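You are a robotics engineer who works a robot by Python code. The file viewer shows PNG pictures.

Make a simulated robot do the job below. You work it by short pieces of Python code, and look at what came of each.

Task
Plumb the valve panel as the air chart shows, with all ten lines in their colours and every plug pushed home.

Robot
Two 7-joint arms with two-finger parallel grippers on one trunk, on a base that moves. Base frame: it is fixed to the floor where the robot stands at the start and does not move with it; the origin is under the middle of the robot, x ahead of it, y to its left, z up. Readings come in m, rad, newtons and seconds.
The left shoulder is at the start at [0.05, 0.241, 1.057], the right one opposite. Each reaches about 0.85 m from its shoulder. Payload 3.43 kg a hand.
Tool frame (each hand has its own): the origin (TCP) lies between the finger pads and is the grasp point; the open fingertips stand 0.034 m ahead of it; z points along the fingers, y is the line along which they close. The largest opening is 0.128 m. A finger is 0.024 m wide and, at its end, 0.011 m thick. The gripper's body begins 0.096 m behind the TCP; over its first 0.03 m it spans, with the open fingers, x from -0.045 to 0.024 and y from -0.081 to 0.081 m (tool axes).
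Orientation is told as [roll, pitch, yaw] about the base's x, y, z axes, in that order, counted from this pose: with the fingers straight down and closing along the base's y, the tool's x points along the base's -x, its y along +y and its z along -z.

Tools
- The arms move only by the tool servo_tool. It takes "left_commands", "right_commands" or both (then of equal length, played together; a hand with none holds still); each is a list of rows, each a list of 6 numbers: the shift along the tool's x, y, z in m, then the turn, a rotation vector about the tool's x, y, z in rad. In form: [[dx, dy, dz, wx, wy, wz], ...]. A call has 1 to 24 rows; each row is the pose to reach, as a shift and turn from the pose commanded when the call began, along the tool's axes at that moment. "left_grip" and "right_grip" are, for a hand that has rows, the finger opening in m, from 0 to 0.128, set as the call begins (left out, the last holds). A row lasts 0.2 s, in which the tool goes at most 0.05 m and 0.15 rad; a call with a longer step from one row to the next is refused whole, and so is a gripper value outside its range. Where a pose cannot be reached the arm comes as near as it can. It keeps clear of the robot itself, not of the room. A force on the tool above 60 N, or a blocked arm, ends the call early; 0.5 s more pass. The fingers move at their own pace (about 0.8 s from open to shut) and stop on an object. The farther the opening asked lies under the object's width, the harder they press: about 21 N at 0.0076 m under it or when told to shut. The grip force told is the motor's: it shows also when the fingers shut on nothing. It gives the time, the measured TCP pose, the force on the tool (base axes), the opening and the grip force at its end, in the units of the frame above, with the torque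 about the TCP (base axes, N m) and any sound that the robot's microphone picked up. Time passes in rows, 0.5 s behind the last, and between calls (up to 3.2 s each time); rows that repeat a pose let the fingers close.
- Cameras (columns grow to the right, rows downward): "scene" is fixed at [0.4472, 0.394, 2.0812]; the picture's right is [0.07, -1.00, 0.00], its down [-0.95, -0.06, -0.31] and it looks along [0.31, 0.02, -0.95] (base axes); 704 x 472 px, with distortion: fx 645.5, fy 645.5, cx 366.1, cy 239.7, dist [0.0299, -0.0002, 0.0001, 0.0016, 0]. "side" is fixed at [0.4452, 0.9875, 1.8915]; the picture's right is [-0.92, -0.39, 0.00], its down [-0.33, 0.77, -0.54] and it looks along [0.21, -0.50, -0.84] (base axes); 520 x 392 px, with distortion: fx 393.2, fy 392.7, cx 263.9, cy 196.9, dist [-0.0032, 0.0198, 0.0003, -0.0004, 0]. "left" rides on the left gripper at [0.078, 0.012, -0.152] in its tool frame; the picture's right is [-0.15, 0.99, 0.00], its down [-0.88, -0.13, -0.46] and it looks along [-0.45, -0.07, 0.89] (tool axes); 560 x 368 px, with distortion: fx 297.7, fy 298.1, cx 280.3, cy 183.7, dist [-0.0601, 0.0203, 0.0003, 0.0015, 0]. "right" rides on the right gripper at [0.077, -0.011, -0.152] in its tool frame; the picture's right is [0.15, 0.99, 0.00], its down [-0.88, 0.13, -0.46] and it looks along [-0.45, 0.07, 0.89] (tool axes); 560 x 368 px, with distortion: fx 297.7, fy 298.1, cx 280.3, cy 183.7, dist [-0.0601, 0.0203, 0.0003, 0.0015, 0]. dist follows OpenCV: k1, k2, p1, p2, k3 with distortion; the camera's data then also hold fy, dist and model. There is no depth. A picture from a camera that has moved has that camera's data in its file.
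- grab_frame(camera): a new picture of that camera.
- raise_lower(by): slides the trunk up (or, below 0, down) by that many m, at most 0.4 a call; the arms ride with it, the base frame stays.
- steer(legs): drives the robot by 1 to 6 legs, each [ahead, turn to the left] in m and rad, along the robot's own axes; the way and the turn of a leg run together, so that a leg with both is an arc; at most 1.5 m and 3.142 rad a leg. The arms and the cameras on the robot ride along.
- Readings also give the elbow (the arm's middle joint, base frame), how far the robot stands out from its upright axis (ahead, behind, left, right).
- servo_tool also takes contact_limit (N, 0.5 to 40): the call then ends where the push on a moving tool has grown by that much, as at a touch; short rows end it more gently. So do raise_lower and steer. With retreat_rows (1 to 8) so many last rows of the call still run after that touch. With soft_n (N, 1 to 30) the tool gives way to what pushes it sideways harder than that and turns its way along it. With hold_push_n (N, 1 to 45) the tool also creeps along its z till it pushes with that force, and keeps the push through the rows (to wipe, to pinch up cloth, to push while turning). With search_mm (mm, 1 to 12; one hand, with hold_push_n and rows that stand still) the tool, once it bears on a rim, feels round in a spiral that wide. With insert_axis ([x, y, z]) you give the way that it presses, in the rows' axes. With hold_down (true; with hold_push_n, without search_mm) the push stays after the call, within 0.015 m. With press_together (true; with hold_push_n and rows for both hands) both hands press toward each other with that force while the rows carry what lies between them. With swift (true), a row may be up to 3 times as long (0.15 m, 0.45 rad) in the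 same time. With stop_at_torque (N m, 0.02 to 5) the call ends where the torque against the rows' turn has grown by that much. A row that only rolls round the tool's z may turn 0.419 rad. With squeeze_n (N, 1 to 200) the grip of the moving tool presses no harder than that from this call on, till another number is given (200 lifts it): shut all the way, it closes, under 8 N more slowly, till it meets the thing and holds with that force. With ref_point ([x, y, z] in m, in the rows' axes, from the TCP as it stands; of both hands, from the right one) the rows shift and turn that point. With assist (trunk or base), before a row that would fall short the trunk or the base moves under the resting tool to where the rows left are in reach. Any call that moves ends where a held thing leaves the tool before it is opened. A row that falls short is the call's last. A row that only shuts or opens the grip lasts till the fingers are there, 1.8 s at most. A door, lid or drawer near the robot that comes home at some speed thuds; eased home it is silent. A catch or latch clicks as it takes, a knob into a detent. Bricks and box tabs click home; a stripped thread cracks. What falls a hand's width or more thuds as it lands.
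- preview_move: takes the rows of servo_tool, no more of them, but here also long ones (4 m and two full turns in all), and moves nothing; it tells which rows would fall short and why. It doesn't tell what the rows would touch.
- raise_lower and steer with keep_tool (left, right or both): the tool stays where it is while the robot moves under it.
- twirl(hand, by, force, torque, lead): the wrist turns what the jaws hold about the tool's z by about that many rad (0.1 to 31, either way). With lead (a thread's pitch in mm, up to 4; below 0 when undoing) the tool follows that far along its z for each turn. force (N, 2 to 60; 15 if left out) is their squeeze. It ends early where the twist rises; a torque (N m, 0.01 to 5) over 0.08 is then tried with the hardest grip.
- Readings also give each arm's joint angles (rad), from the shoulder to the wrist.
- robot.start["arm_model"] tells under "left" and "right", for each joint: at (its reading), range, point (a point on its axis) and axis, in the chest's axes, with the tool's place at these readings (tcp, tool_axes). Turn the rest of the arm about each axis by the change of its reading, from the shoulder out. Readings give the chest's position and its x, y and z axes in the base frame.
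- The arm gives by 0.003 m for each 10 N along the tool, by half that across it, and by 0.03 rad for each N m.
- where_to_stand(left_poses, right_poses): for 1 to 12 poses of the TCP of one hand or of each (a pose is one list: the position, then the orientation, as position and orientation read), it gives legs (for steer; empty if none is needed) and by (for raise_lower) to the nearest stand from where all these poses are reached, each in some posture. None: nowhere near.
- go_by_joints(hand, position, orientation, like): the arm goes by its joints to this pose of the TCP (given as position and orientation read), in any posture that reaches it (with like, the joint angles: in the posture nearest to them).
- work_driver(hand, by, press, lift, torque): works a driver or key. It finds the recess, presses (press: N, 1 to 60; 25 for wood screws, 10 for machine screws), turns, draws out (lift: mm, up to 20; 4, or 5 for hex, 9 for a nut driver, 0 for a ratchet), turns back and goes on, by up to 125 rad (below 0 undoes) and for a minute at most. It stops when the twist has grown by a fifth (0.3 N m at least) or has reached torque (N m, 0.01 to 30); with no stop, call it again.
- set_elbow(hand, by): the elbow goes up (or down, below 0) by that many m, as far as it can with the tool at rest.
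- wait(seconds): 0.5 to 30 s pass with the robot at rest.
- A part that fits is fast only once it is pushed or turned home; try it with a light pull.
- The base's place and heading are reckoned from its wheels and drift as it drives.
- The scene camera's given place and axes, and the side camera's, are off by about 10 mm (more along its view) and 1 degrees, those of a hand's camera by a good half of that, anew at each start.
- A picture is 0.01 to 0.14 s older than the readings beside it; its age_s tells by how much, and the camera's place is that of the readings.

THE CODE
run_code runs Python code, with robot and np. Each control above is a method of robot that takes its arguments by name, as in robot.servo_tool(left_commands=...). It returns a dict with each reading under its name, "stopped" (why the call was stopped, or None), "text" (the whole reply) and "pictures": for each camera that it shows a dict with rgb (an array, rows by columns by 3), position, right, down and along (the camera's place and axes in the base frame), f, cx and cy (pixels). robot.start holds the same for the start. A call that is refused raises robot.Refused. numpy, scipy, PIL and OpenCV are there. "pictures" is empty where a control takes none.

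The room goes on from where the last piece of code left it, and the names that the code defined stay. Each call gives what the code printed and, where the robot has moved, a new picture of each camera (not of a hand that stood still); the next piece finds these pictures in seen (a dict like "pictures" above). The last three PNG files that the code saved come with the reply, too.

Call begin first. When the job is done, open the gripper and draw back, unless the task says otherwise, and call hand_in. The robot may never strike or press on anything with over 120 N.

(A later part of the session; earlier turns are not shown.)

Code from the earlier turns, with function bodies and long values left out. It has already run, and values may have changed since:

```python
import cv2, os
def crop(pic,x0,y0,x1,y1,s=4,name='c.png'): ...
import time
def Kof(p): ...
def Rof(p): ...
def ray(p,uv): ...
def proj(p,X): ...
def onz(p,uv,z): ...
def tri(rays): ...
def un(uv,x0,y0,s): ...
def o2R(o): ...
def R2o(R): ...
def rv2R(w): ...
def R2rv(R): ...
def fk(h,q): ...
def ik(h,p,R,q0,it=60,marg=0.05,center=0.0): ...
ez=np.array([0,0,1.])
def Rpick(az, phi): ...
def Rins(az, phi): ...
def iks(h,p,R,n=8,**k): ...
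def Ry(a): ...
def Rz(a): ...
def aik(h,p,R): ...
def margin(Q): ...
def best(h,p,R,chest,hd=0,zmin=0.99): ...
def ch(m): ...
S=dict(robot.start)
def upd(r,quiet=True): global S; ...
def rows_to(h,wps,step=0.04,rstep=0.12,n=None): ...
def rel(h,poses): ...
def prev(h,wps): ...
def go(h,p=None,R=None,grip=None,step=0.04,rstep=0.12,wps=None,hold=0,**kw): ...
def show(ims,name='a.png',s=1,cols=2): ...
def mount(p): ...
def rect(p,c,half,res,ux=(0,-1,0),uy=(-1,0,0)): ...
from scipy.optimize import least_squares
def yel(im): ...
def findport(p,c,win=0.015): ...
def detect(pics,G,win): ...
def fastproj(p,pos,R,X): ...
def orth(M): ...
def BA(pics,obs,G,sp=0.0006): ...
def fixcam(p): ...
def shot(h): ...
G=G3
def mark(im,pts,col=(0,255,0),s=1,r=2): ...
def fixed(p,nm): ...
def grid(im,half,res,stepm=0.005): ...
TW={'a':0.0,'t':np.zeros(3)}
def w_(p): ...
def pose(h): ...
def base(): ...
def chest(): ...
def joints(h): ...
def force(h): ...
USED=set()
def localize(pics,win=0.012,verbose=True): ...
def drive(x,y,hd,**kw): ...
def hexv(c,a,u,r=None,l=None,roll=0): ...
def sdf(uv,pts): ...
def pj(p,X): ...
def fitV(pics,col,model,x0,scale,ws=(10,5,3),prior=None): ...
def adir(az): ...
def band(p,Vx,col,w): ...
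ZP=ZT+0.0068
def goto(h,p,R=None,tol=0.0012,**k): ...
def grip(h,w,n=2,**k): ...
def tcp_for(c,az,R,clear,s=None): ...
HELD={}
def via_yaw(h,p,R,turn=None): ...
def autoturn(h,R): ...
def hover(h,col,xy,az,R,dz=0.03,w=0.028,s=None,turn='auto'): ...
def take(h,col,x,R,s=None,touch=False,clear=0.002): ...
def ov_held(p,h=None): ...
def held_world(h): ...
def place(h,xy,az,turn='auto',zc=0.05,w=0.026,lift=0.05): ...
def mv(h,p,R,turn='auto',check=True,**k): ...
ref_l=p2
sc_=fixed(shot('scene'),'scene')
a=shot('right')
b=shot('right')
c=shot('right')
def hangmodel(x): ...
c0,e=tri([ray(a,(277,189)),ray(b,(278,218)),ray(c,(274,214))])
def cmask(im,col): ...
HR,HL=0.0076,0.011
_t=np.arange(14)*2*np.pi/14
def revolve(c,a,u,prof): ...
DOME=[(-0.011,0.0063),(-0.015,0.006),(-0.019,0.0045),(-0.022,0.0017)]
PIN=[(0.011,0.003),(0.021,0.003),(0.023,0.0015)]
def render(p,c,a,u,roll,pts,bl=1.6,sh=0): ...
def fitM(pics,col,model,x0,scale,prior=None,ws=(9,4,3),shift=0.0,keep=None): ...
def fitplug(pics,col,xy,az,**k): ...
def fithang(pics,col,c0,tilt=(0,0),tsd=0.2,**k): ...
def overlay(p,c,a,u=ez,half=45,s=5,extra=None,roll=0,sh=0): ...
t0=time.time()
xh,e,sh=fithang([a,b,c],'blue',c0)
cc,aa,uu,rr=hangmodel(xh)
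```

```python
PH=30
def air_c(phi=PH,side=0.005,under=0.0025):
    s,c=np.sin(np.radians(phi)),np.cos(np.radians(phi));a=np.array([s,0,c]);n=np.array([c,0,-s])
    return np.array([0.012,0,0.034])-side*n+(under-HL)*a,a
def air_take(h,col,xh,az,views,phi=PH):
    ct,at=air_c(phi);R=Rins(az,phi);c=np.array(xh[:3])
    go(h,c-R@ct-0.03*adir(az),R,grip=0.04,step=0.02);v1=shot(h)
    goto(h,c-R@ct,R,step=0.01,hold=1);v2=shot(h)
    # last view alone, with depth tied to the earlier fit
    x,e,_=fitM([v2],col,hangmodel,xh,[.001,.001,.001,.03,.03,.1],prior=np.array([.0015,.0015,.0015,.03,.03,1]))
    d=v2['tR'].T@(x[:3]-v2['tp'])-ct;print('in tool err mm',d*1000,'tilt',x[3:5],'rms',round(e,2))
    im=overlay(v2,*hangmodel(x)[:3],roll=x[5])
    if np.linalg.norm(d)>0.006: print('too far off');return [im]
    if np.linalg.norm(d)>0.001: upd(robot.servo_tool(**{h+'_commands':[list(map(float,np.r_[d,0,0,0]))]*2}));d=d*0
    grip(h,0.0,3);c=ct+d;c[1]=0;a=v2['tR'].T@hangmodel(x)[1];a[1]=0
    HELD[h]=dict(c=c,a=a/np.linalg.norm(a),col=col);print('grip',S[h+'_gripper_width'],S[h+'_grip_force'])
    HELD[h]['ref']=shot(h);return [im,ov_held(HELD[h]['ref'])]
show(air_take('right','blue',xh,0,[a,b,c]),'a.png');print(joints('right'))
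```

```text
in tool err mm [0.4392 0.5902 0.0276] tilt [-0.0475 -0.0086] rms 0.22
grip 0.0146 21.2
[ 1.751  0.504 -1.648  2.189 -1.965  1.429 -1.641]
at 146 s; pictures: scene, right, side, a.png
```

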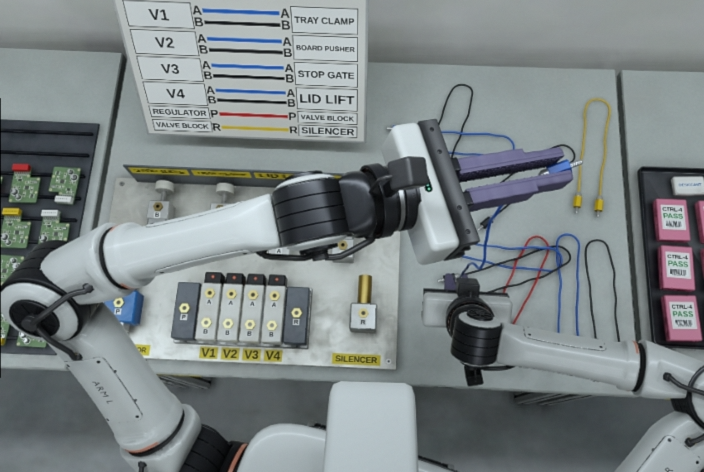

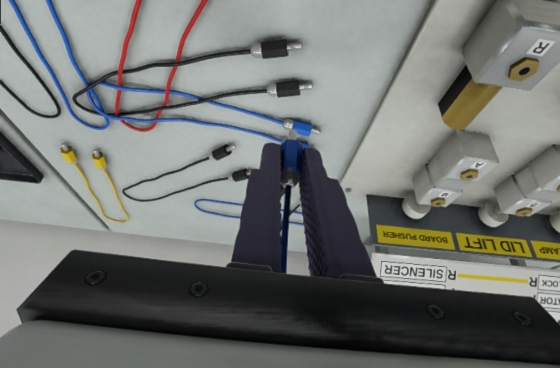

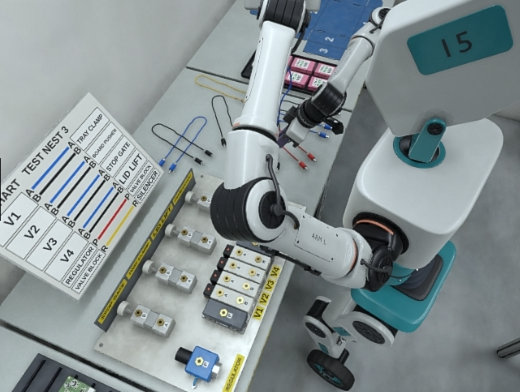

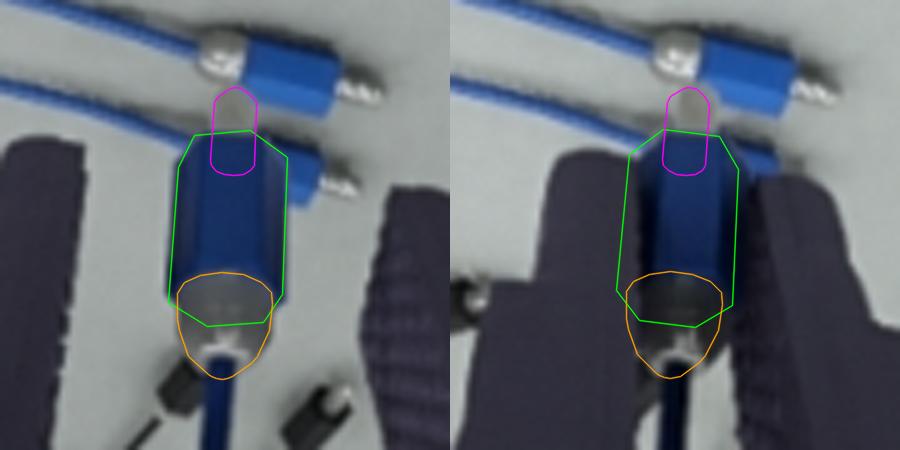

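```python
HELD['right']['a']=air_c()[1];HELD['right']['c'][1]=0.0008
HELD['left']['c']=HELD['left']['c']+0.0015*HELD['left']['a'];HELD['left']['ref']=ref_l
def Rheld(h,az):
    a=HELD[h]['a'];return Rins(az,np.degrees(np.arctan2(a[0],a[2])))
def held_pose(h,c,az):
    R=Rheld(h,az);return np.array(c,float)-R@HELD[h]['c'],R
def dome(h,p=None,R=None):
    if p is None:p,R=pose(h)
    return p+R@(HELD[h]['c']-0.02*HELD[h]['a'])
def interp(h,p,R,t,turn=None):
    p0,R0_=pose(h);f=lambda R:np.degrees(np.arctan2(R[1,1],R[0,1]));d=(f(R)-f(R0_)+180)%360-180
    if turn and d*turn<0:d+=360*turn
    w=R2rv(R0_.T@Rz(np.radians(-d))@R);return p0+(np.array(p)-p0)*t,Rz(np.radians(d*t))@R0_@rv2R(w*t),abs(np.radians(d))+np.linalg.norm(w)
def bgo(L,Rr,step=0.03,rstep=0.11,maxd=0.44):
    T={'left':L,'right':Rr};n=1
    for h in T:
        n=max(n,int(np.ceil(np.linalg.norm(T[h][0]-pose(h)[0])/step)),int(np.ceil(interp(h,*T[h],1)[2]/rstep)))
    PS={h:[interp(h,*T[h],i/n)[:2] for i in range(1,n+1)] for h in T}
    if len(HELD)==2:
        ds=[np.linalg.norm(dome('left',*PS['left'][i])-dome('right',*PS['right'][i])) for i in range(n)];d0=np.linalg.norm(dome('left')-dome('right'))
        if max(ds)>max(maxd,d0+0.002): raise RuntimeError('line would be taut %.3f'%max(ds))
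    idx=np.unique(np.linspace(0,n-1,min(n,12)).round().astype(int))
    t=robot.preview_move(left_commands=rel('left',[PS['left'][i] for i in idx]),right_commands=rel('right',[PS['right'][i] for i in idx]))['text']
    if 'every row' not in t or 'short' in t: raise RuntimeError(t)
    i=0
    while i<n:
        k=n-i if n-i<=24 else 20
        r=upd(robot.servo_tool(left_commands=rel('left',PS['left'][i:i+k]),right_commands=rel('right',PS['right'][i:i+k])));i+=k
        if r['stopped']:break
    return r
def bw(x,y,z):
    b=base();return np.r_[b[:2],0]+Rz(np.radians(b[2]))@np.array([x,y,z])
hd=base()[2]
bgo((np.array([0.76,0.42,1.33]),Rpick(-80,50)),held_pose('right',[0.73,0.20,1.06],0))
bgo(held_pose('left',bw(0.47,0.14,1.14),hd+5),held_pose('right',bw(0.45,-0.16,1.12),hd+10))
print(joints('left'),joints('right'))
drive(*base()[:2],27)
```

```text
[ 2.328  0.672 -1.754  2.066 -1.468  1.497 -1.693] [ 1.998  0.853 -1.429  2.154 -1.555  1.583 -1.997]
base [ 0.3085  0.4025 26.2255]
at 157 s; pictures: scene, right, left, side
```

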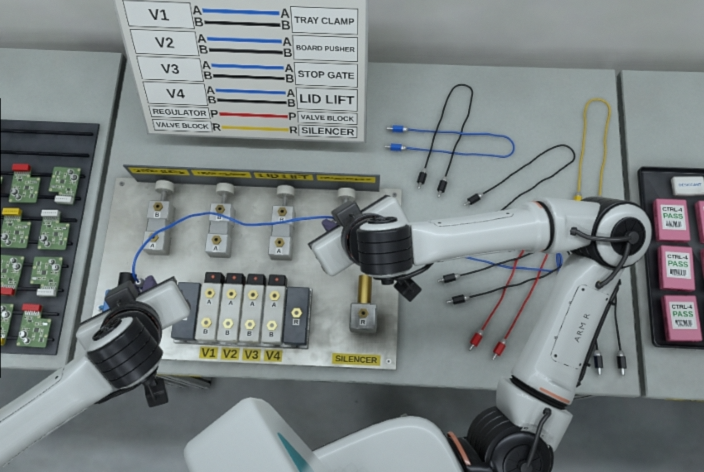

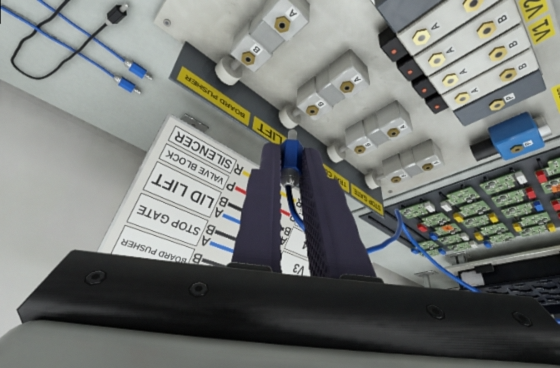

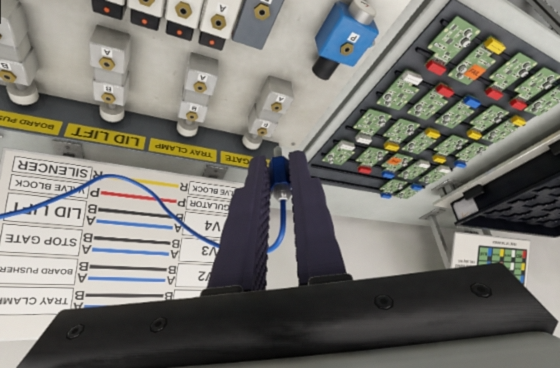

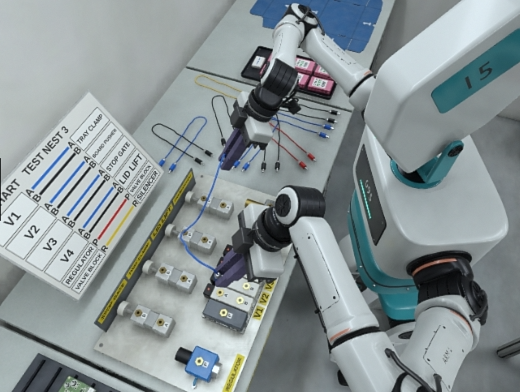

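```python
localize([shot('left'),shot('right')],0.014)
def above(h,k,az,gap):
    "pose with the pin's tip gap over port k"
    return held_pose(h,G[k]+[0,0,0.023+gap],az)
bgo(above('left','C1A',15,0.04),held_pose('right',[0.74,0.56,1.10],25))
go('left',*above('left','C1A',15,0.012),hold=1)
pic=shot('left');localize([pic],0.006)
def ov_port(p,k,half=45,s=6):
    H=HELD[p['hand']];a=p['tR']@H['a'];c=p['tp']+p['tR']@H['c'];tip=c+0.023*a
    return overlay(p,c,a,np.cross(a,p['tR'][:,1]),half=half,s=s,extra=np.array([G[k],tip+a*(tip[2]-G[k][2])]))
show([ov_port(pic,'C1A'),ov_held(HELD['left']['ref'])],'a.png');print(joints('left'),joints('right'))
```

```text
localize ['C3A', 'P', 'V1A', 'V2A', 'C3A', 'C4B', 'C4A', 'V1A', 'V2A', 'V3A', 'V4A', 'V1B', 'V2B', 'V3B'] corr [ 0.0024 -0.0015  0.0146] res mm 1.94 base [ 0.3109  0.401  27.0593]
localize ['C1A', 'C2B', 'C2A'] corr [-0.0015  0.0018 -0.0007] res mm 0.24 base [ 0.3094  0.4028 27.0175]
[ 1.827  0.654 -1.946  1.672 -1.848  0.958 -2.199] [ 1.997  0.424 -1.501  1.986 -1.639  1.649 -1.555]
at 160 s; pictures: scene, right, left, side, a.png
```

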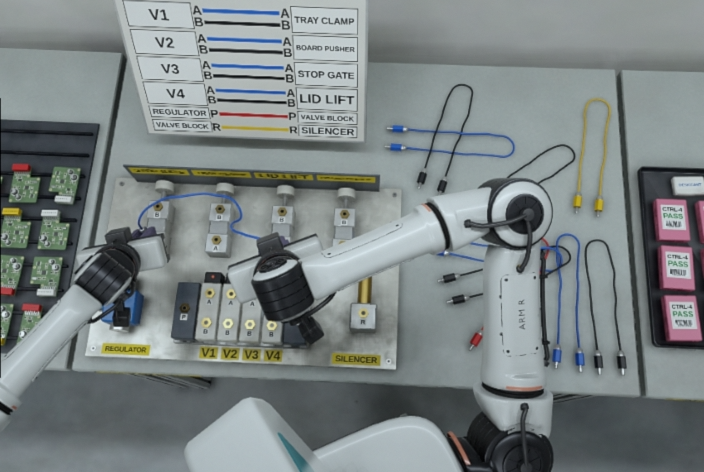

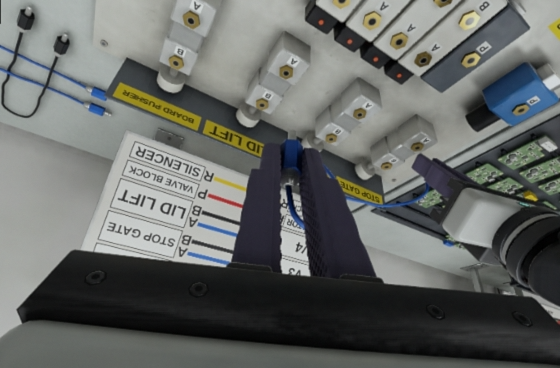

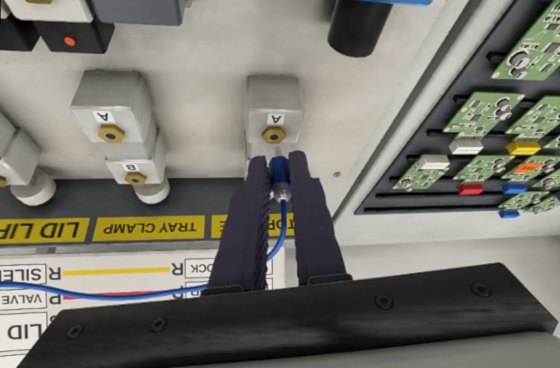

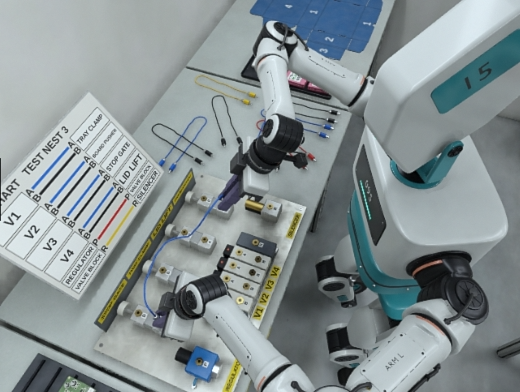

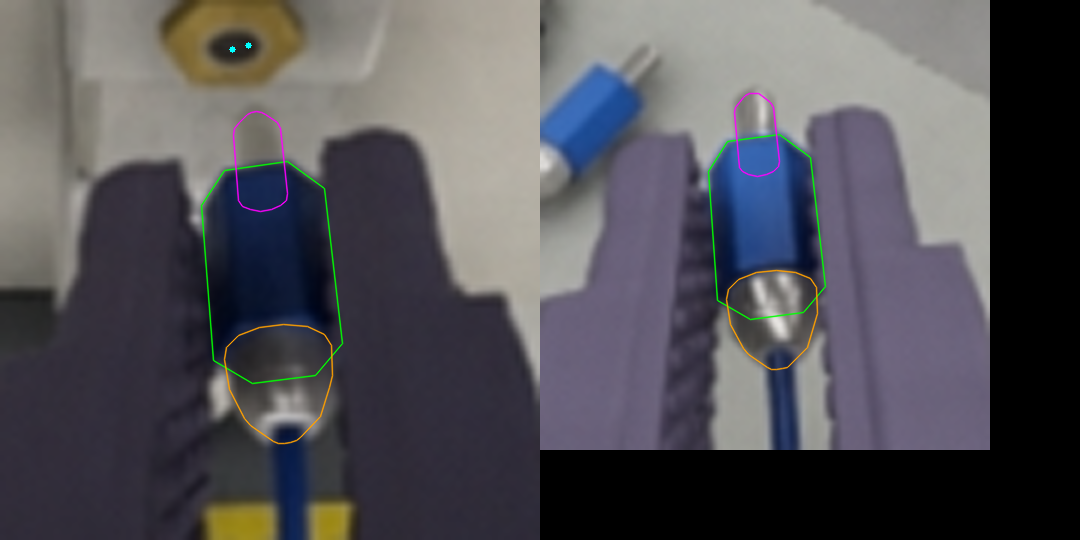

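```python
def tip(h):
    c,a=held_world(h);return c+0.023*a
def shift(h,d,n=1,hold=0,w=None,**k):
    R=pose(h)[1];d=R.T@np.array(d,float);w=np.zeros(3) if w is None else R.T@w
    return upd(robot.servo_tool(**{h+'_commands':[list(map(float,np.r_[d,w]*min(i,n)/n)) for i in range(1,n+hold+1)]},**k))
def aim(h,k,gap):
    pic=shot(h);f=findport(pic,G[k],0.007);t=tip(h)
    X=f[1] if f else G[k];d=X+[0,0,gap]-t;print('aim',k,'score',None if f is None else round(float(f[2]),2),'port dev',np.round((X-G[k])[:2]*1000,1),'move mm',np.round(d*1000,1))
    return d,pic,f
d,pic,f=aim('left','C1A',0.007);shift('left',d,2,1)
d,pic,f=aim('left','C1A',0.002);ims=[ov_port(pic,'C1A')];shift('left',d,2,1)
for i in range(9):
    r=shift('left',[0,0,-0.0015],2,2);F=force('left');print(i,np.round((tip('left')-G['C1A'])*1000,1),F,S['left_ft_torque'])
    if i in (1,4): ims.append(ov_port(shot('left'),'C1A'))
    if np.linalg.norm(F)>8 or r['stopped']: break
ims.append(ov_port(shot('left'),'C1A'));show(ims,'a.png',1,4)
```

```text
aim C1A score 0.89 port dev [0.4 0.3] move mm [ 1.4 -1.7 -5. ]
aim C1A score 0.89 port dev [-0.6  0.1] move mm [-2.2  0.1 -4.8]
0 [-1.9  0.3  1.8] [-1.3987 -0.2092 -0.6   ] [0.0, 0.01, 0.02]
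1 [-2.3  0.1 -0.3] [ 0.0026 -0.4    -0.7   ] [-0.04, 0.02, 0.0]
2 [-2.2  0.  -0.3] [-1.1019  0.2928  3.2   ] [0.03, -0.07, 0.01]
3 [-2.1 -0.1 -0.3] [-0.8    -0.0052  4.7   ] [0.03, -0.09, -0.01]
4 [-2.  -0.1 -0.4] [-2.2111  1.6856  7.9   ] [0.04, -0.09, 0.02]
at 166 s; pictures: scene, left, side
```

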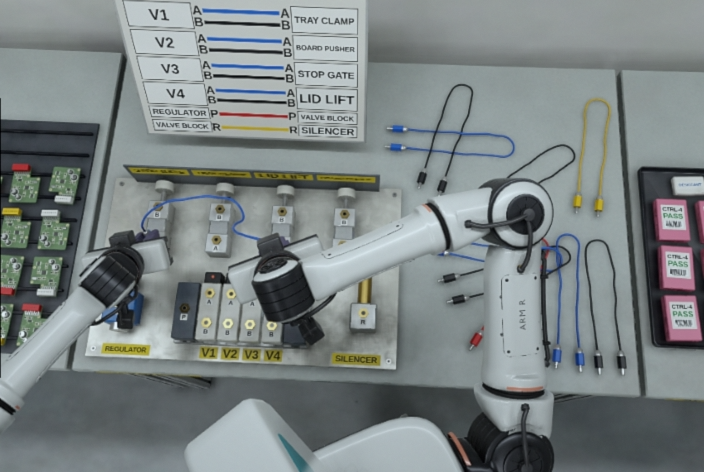

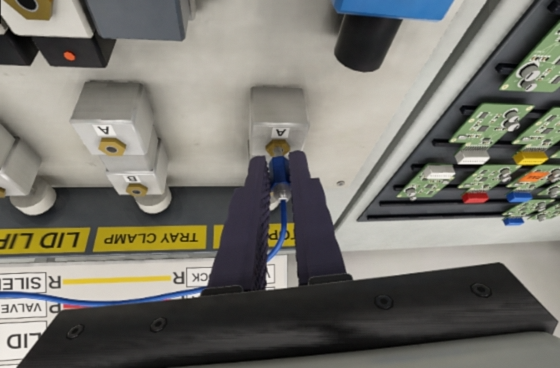

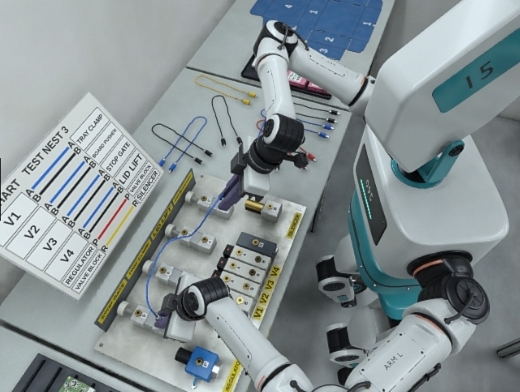

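```python
show(ims,'b.png',1,4);print(os.listdir('.'))
```

```text
['now.json', '.link', '.new', 'a.png', '.mark', 'c.png', '.shown', 'printed.txt', 'pics', 'b.png']
at 166 s; pictures: none, as the robot has not moved
```

View /workdir/runs/start0/b.png

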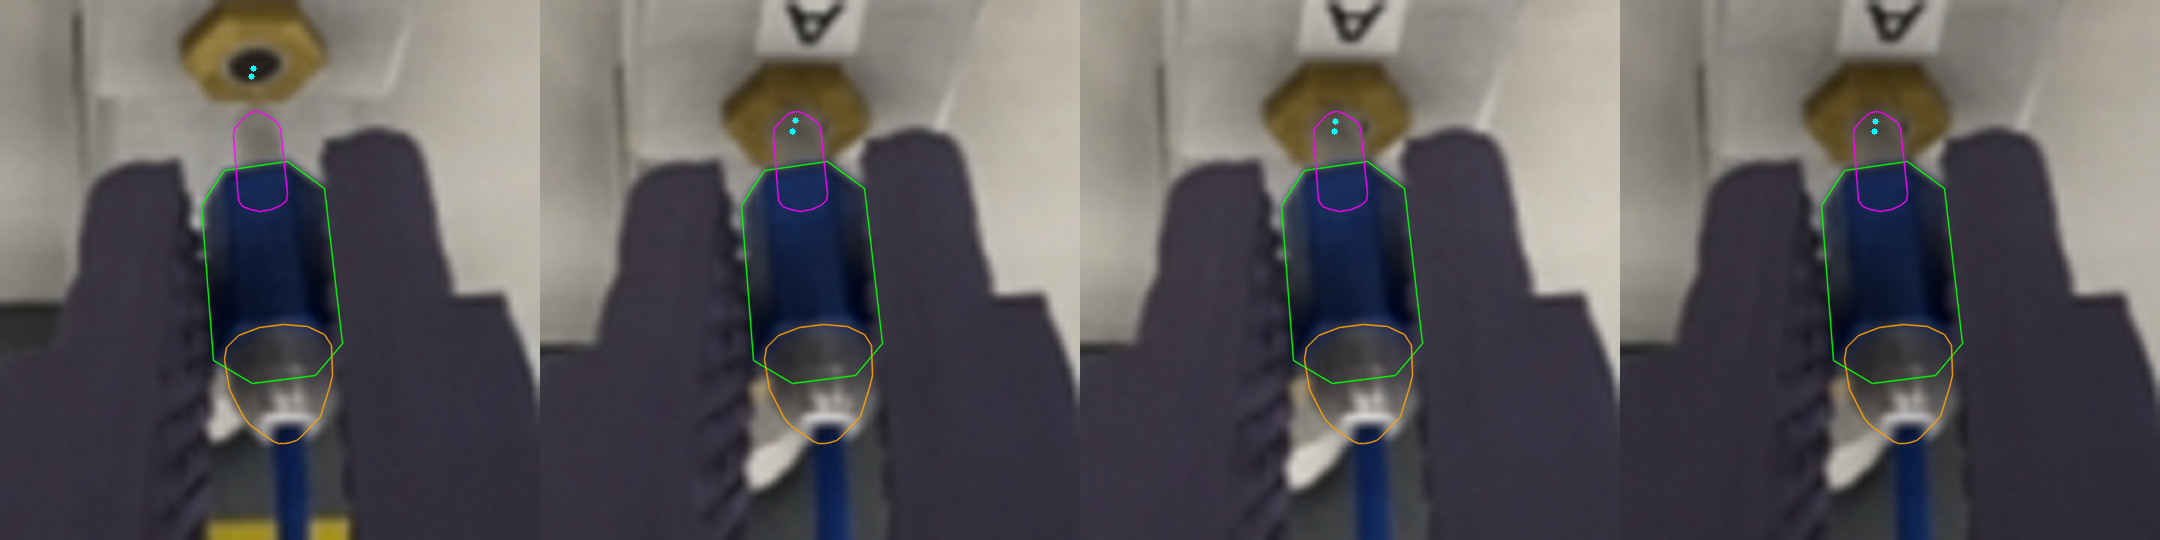

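```python
shift('left',[0,0,0.005],2,1);print(np.round((tip('left')-G['C1A'])*1000,1),force('left'))
def search(h,n=18,mm=4,rows=12):
    ax=pose(h)[1].T@(-ez)
    return upd(robot.servo_tool(**{h+'_commands':[[0.]*6]*rows},hold_push_n=n,search_mm=mm,insert_axis=[float(v) for v in ax]))
t0=S['time_s'];r=search('left');print(S['time_s']-t0);print('\n'.join(l for l in r['text'].split('\n') if not l.startswith('right')))
print(np.round((tip('left')-G['C1A'])*1000,1),force('left'))
show([ov_port(shot('left'),'C1A')],'a.png')
```

```text
[-1.7  0.4 -0.7] [ 0.3006 -0.098   2.1   ]
STOPPED: stopped in row 12 (left hand): it sank and bears again, or is held from two sides; the commanded pose is now the measured one
8.400000000000006
time_s: 175.5
left_position: [0.7849, 0.8169, 0.9507]
left_orientation: [0.012, -0.587, 0.254]
left_wrist_force: [-3.6, -1.1, 2.5]
left_mean force: [-1.35, -0.2, 7.49]
left_ft_torque: [-0.06, 0.05, -0.01]
left_gripper_width: 0.0146
left_grip_force: 21.2
left_joint angles: [1.775, 0.642, -1.97, 1.676, -1.95, 0.913, -2.124]
left_elbow: [0.3986, 0.9078, 1.2304]
left joints allow a turn about the tool's z of: [0.873, -5.934]
the left tool went since the first touch: [0.0034, 0.0002, -0.0136]
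trunk travel left (down, up): [-0.356, 0.046]
robot x, y, heading: [0.3108, 0.4013, 0.465]
stands out: [0.642, 0.28, 0.483, 0.406]
chest position: [0.3102, 0.3998, 1.1843]
chest axes: [[0.8937, 0.4488, 0.0007], [-0.4488, 0.8937, 0.0001], [-0.0005, -0.0004, 1.0]]
heard: snap
stopped in row 12 (left hand): it sank and bears again, or is held from two sides; the commanded pose is now the measured one
[  2.7   2.6 -13.6] [-3.5927 -1.1235  2.5   ]
at 176 s; pictures: scene, left, side, a.png
```

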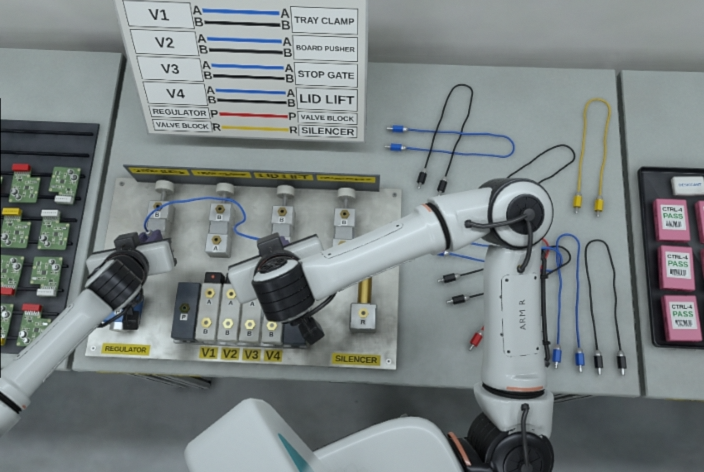

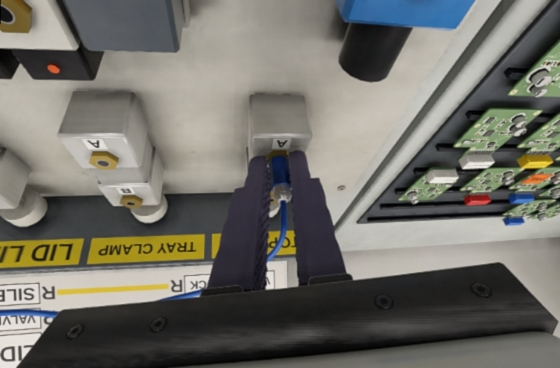

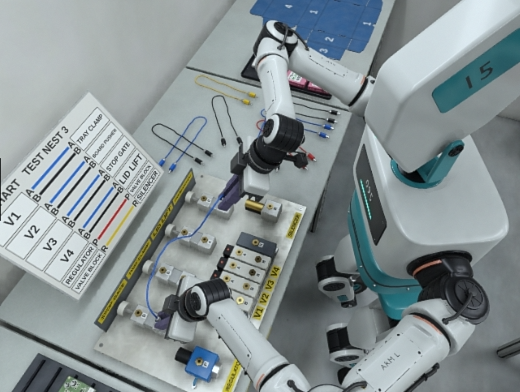

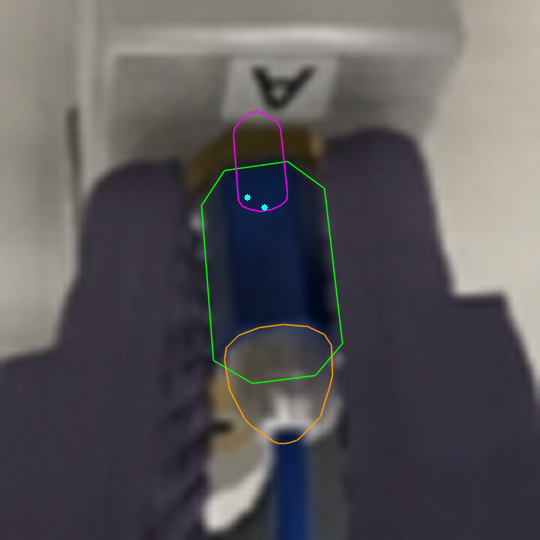

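```python
def upd(r,quiet=True):
    for k,v in r.items():
        if k!='pictures': S[k]=v
    if r.get('stopped'): print('STOP:',r['stopped'][:110])
    for l in r['text'].split('\n'):
        if any(w in l.lower() for w in ('heard','short','first touch')) and not l.startswith('stopped'): print('NOTE:',l)
    if not quiet: print(r['text'])
    return r
def mforce(h): return Rz(TW['a'])@np.array(S.get(h+'_mean force',S[h+'_wrist_force']))
for i in range(3):
    shift('left',[0,0,0.0015],1,3);print(np.round((tip('left')-G['C1A'])*1000,1),mforce('left'))
shift('left',[0,0,-0.003],1,2);print(np.round((tip('left')-G['C1A'])*1000,1),mforce('left'))
grip('left',0.026,2);HELD.pop('left');USED.add('C1A')
p,R=pose('left');go('left',p-0.03*R[:,2],step=0.01);pic=shot('left')
go('left',p-0.03*R[:,2]-0.04*adir(15)+[0,0,0.01],step=0.02);pic2=shot('left')
def ov_seat(p,k,half=40,s=6): return overlay(p,G[k]+[0,0,HL],-ez,np.array([1.,0,0]),half=half,s=s)
show([ov_seat(pic,'C1A'),ov_seat(pic2,'C1A')],'a.png')
```

```text
[  2.8   2.7 -13.5] [-2.0936 -0.9837  0.67  ]
[  2.6   2.7 -13.6] [-2.1337 -0.974  -3.58  ]
[  2.6   2.6 -13.5] [-2.5018 -1.2564 -6.14  ]
[  2.6   2.6 -13.6] [-3.9035 -1.0056 -2.43  ]
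at 183 s; pictures: scene, left, side, a.png
```

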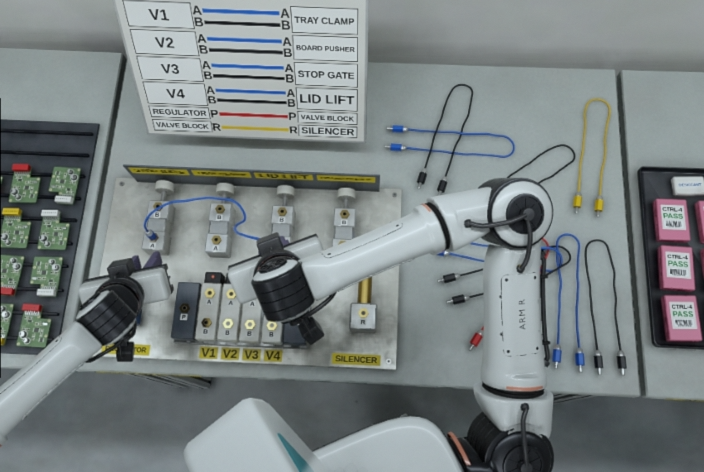

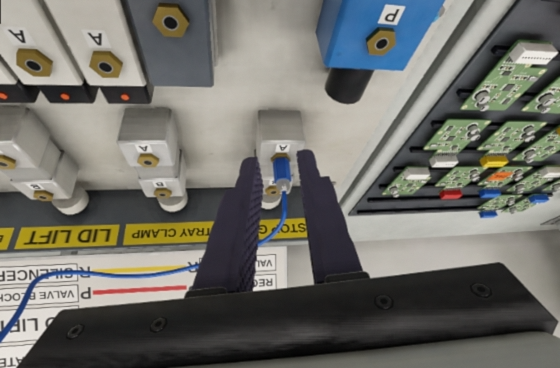

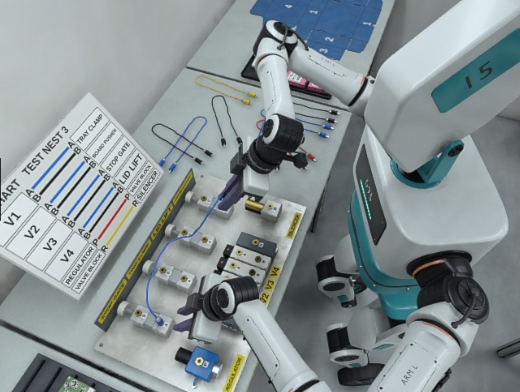

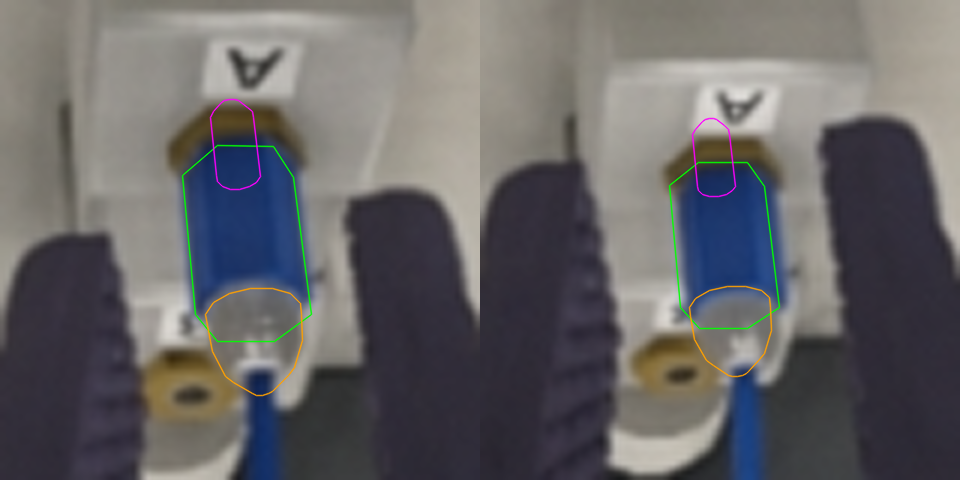

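```python
go('left',pose('left')[0]+[-0.03,0.04,0.10])
def approach(h,k,az,via=0.06):
    p,R=above(h,k,az,via);mv(h,p,R,step=0.025)
    go(h,*above(h,k,az,0.012),step=0.02,hold=1)
    d,pic,f=aim(h,k,0.007);shift(h,d,2,1)
    d,pic,f=aim(h,k,0.003);return d,pic,f
d,pic,f=approach('right','V3A',10)
show([ov_port(pic,'V3A')],'a.png');print(joints('right'))
```

```text
aim V3A score 0.92 port dev [-1.3  0.4] move mm [ 0.2  1.1 -5.8]
aim V3A score 0.72 port dev [-0.3  1.9] move mm [ 0.2  0.3 -3.6]
[ 1.765  0.045 -1.77   1.817 -1.89   1.588 -1.056]
at 188 s; pictures: scene, right, left, side, a.png
```

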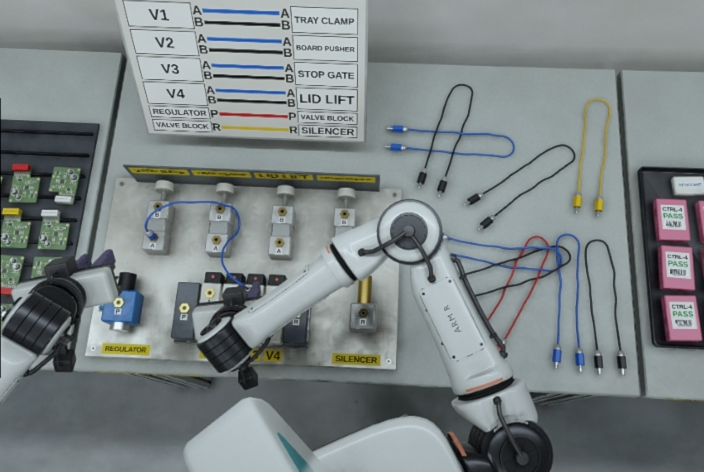

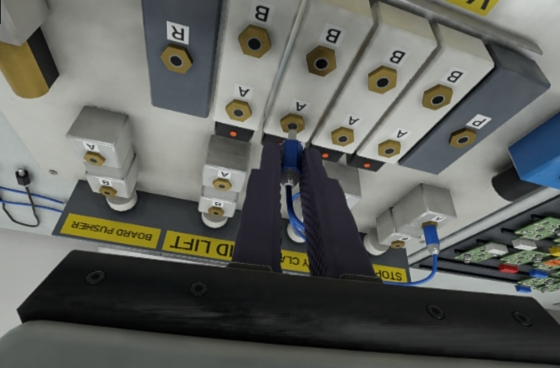

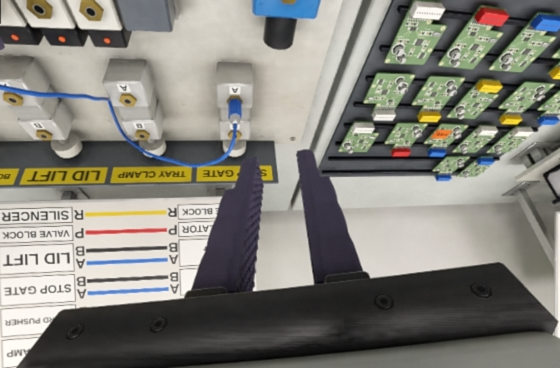

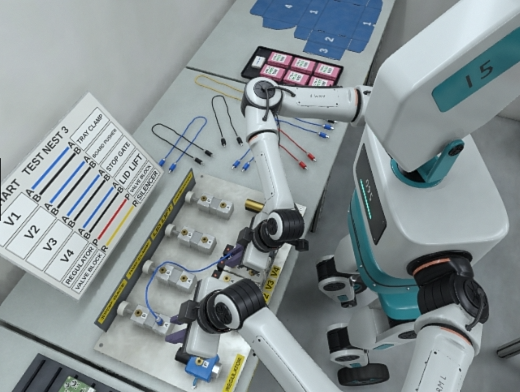

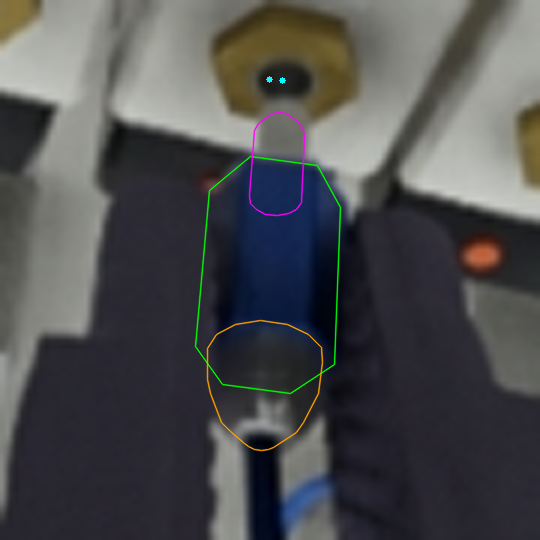

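```python
def push(h,k,d,n=18):
    shift(h,d,2,1);r=search(h,n);snap='snap' in r['text']
    print('depth',np.round((tip(h)-G[k])*1000,1),'F',force(h),'snap',snap);return snap
def pulltest(h,k):
    z0=tip(h)[2];up=0
    for i in range(4):
        shift(h,[0,0,0.002 if i==0 else 0.0012],1,3);up+=0.002 if i==0 else 0.0012;F=mforce(h)
        if F[2]<-3.5: break
    dz=tip(h)[2]-z0;print('pull',round(F[2],1),'rise mm',round(dz*1000,1));shift(h,[0,0,-up*0.65],1,1)
    return F[2]<-3.5 and dz<0.002
def release(h,k,az,w=0.024):
    grip(h,w,2);HELD.pop(h);USED.add(k);p,R=pose(h)
    go(h,p-0.025*R[:,2]-0.01*adir(az),step=0.01);pic=shot(h)
    go(h,p-0.05*R[:,2]-0.03*adir(az)+[0,0,0.02],step=0.02);return ov_seat(pic,k)
def finish(h,k,az,d):
    ok=push(h,k,d);im=[ov_port(shot(h),k)]
    if ok and pulltest(h,k): im.append(release(h,k,az));print(k,'DONE')
    else: print(k,'NOT DONE')
    return im
show(finish('right','V3A',10,d),'a.png')
```

```text
STOP: stopped in row 12 (right hand): it sank and bears again, or is held from two sides; the commanded pose is now 
NOTE: the right tool went since the first touch: [0.002, -0.0008, -0.0129]
NOTE: heard: snap
depth [  1.3   2.4 -14.8] F [-2.2973 -0.415   2.9   ] snap True
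pull -7.8 rise mm 0.0
V3A DONE
at 200 s; pictures: scene, right, side, a.png
```

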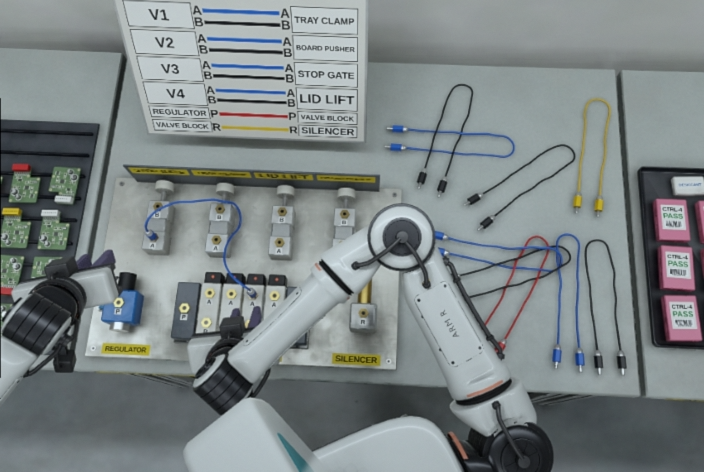

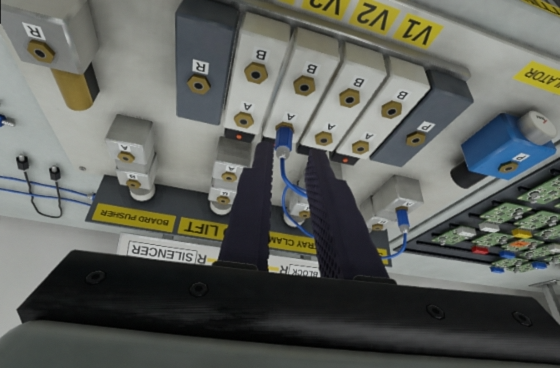

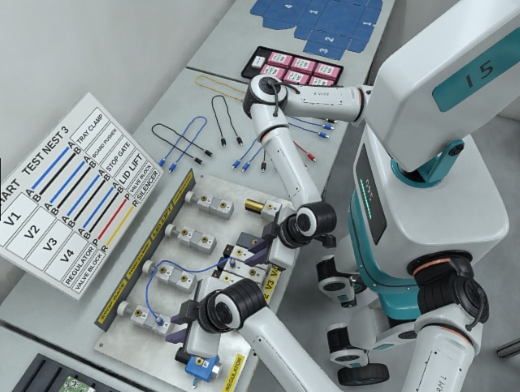

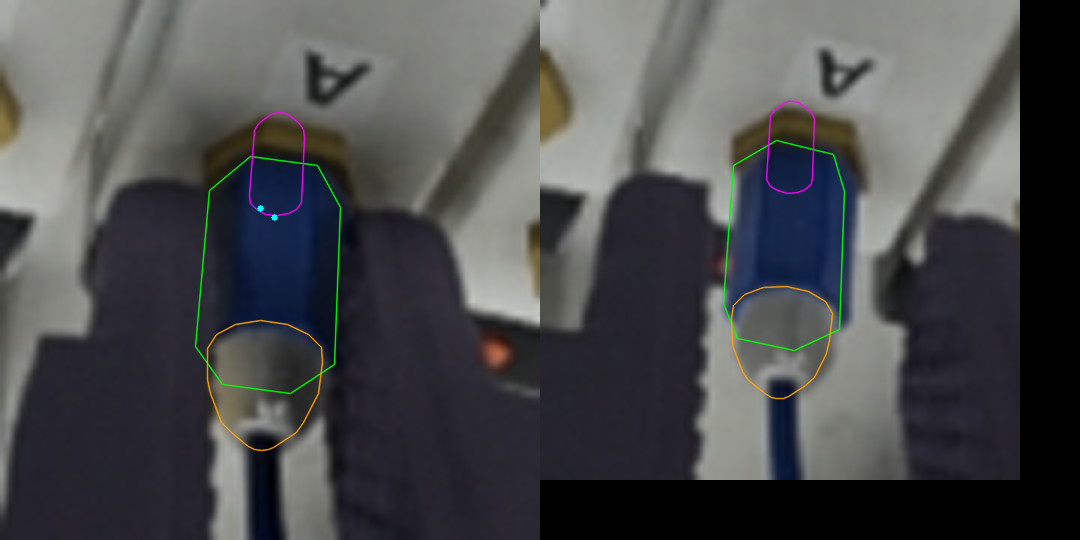

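```python
def raise_hands():
    hd=base()[2]
    for h in ('left','right'):
        p,R=pose(h)
        if p[2]<1.1: go(h,[p[0],p[1],1.1])
    bgo((bw(0.42,0.30,1.18),Rins(hd,10)),(bw(0.44,-0.22,1.16),Rins(hd-20,5)),step=0.04)
raise_hands()
drive(0.31,0.40,0)
pl=shot('left');localize([pl],0.014)
sc_=fixed(shot('scene'),'scene');sd_=fixed(shot('side'),'side')
crop(sc_,80,150,420,390,3,'a.png');crop(sd_,80,160,320,392,3,'b.png')
```

```text
base [0.3082 0.4065 0.4895]
localize ['C2B', 'C2A', 'C3A', 'P', 'V1A', 'V4A', 'V3B', 'V4B', 'R'] corr [ 0.0011  0.     -0.0082] res mm 0.69 base [0.3093 0.4066 0.0174]
at 206 s; pictures: scene, right, left, side, a.png, b.png
```

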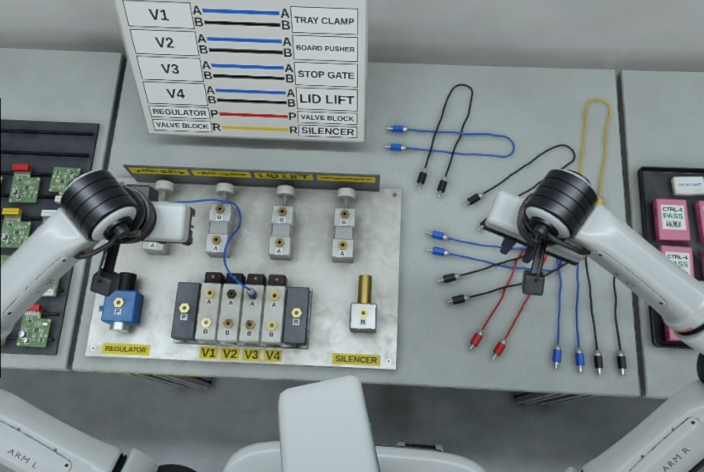

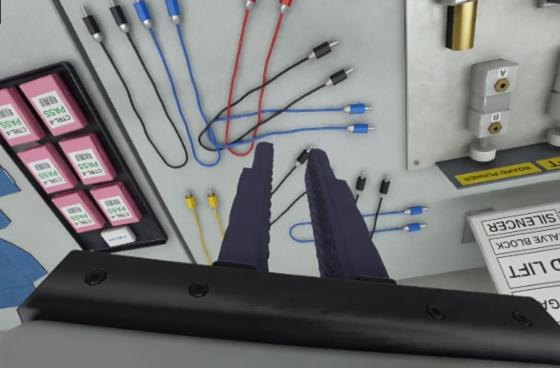

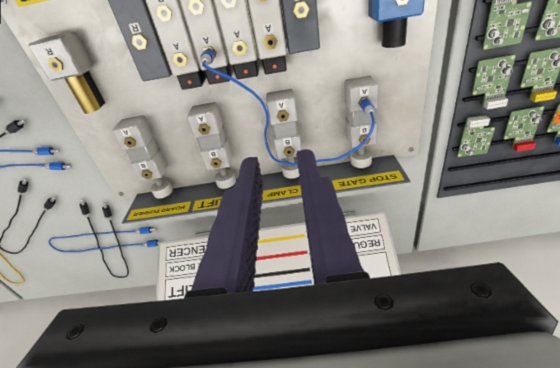

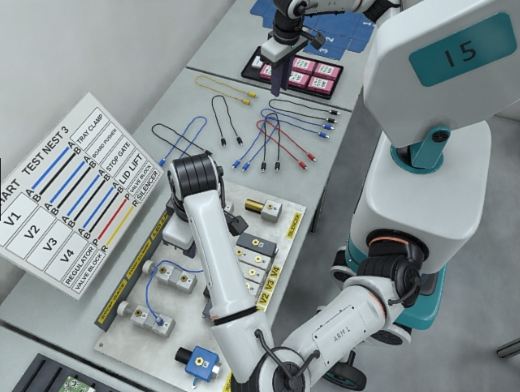

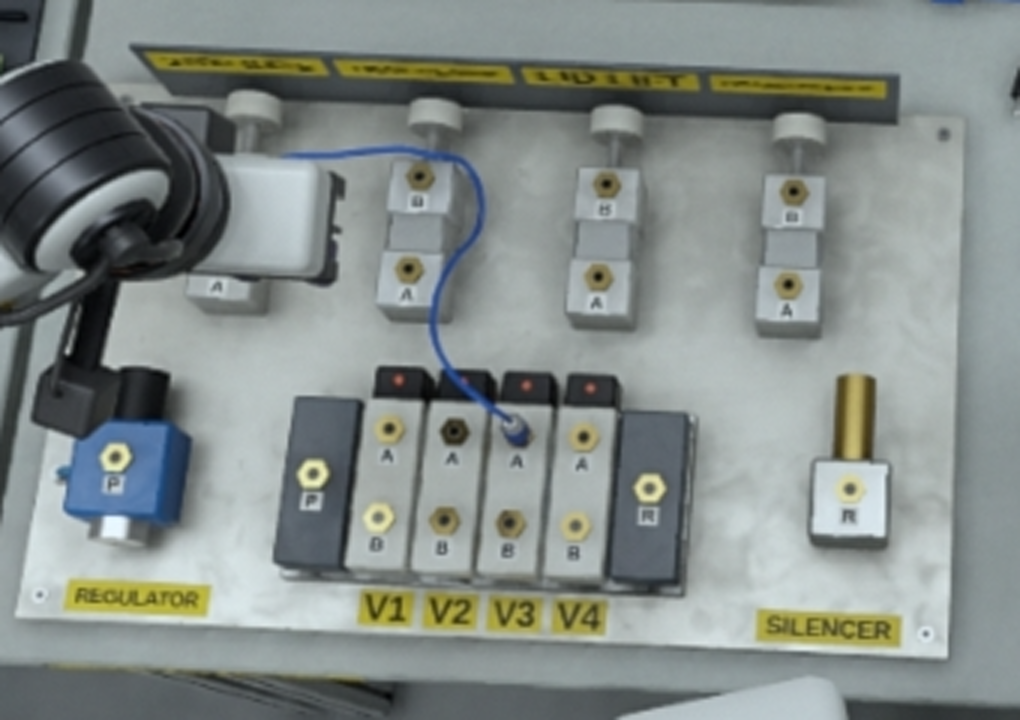

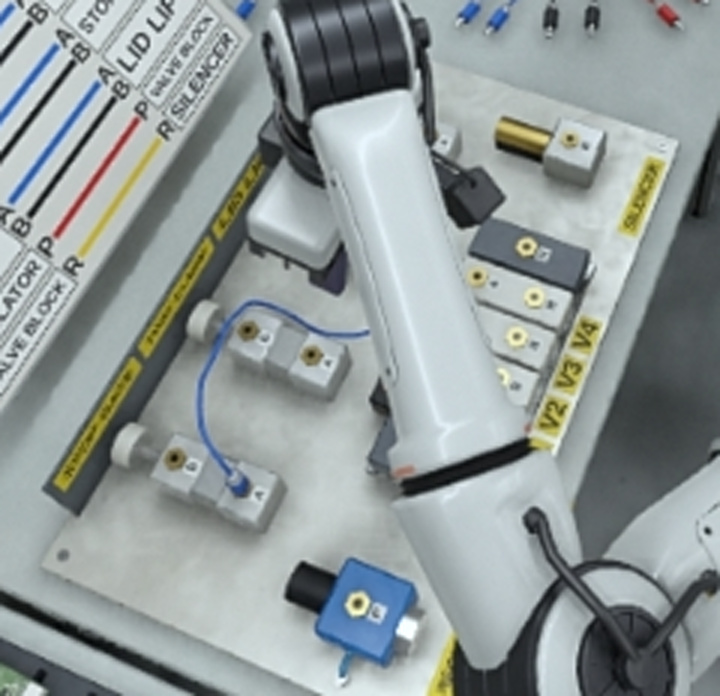

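```python
x,pic=hover('right','black',(0.632,-0.018),180,Rpick(0,88),w=0.026)
ims=[overlay(pic,np.r_[x[:2],ZP],adir(x[2]))];show(ims,'a.png');print(joints('right'))
for xy in [(0.68,-0.03),(0.7,0.1),(0.73,0.28)]:
    print(xy,''.join(ch(best('right',np.r_[xy,1.46],Rpick(az,15),chest(),0,1.0)[0]) for az in range(-20,130,10)))
```

```text
OFF right 0.0034 0.003
plug [  0.6268  -0.0198 182.9942] rms 0.31 moved mm [-5.2 -1.8]
[ 1.822  1.662 -1.89   2.18  -1.644  1.497  0.525]
(0.68, -0.03) 5567776531.....
(0.7, 0.1) 3455667765420..
(0.73, 0.28) 123455678886520
at 213 s; pictures: scene, right, side, a.png
```

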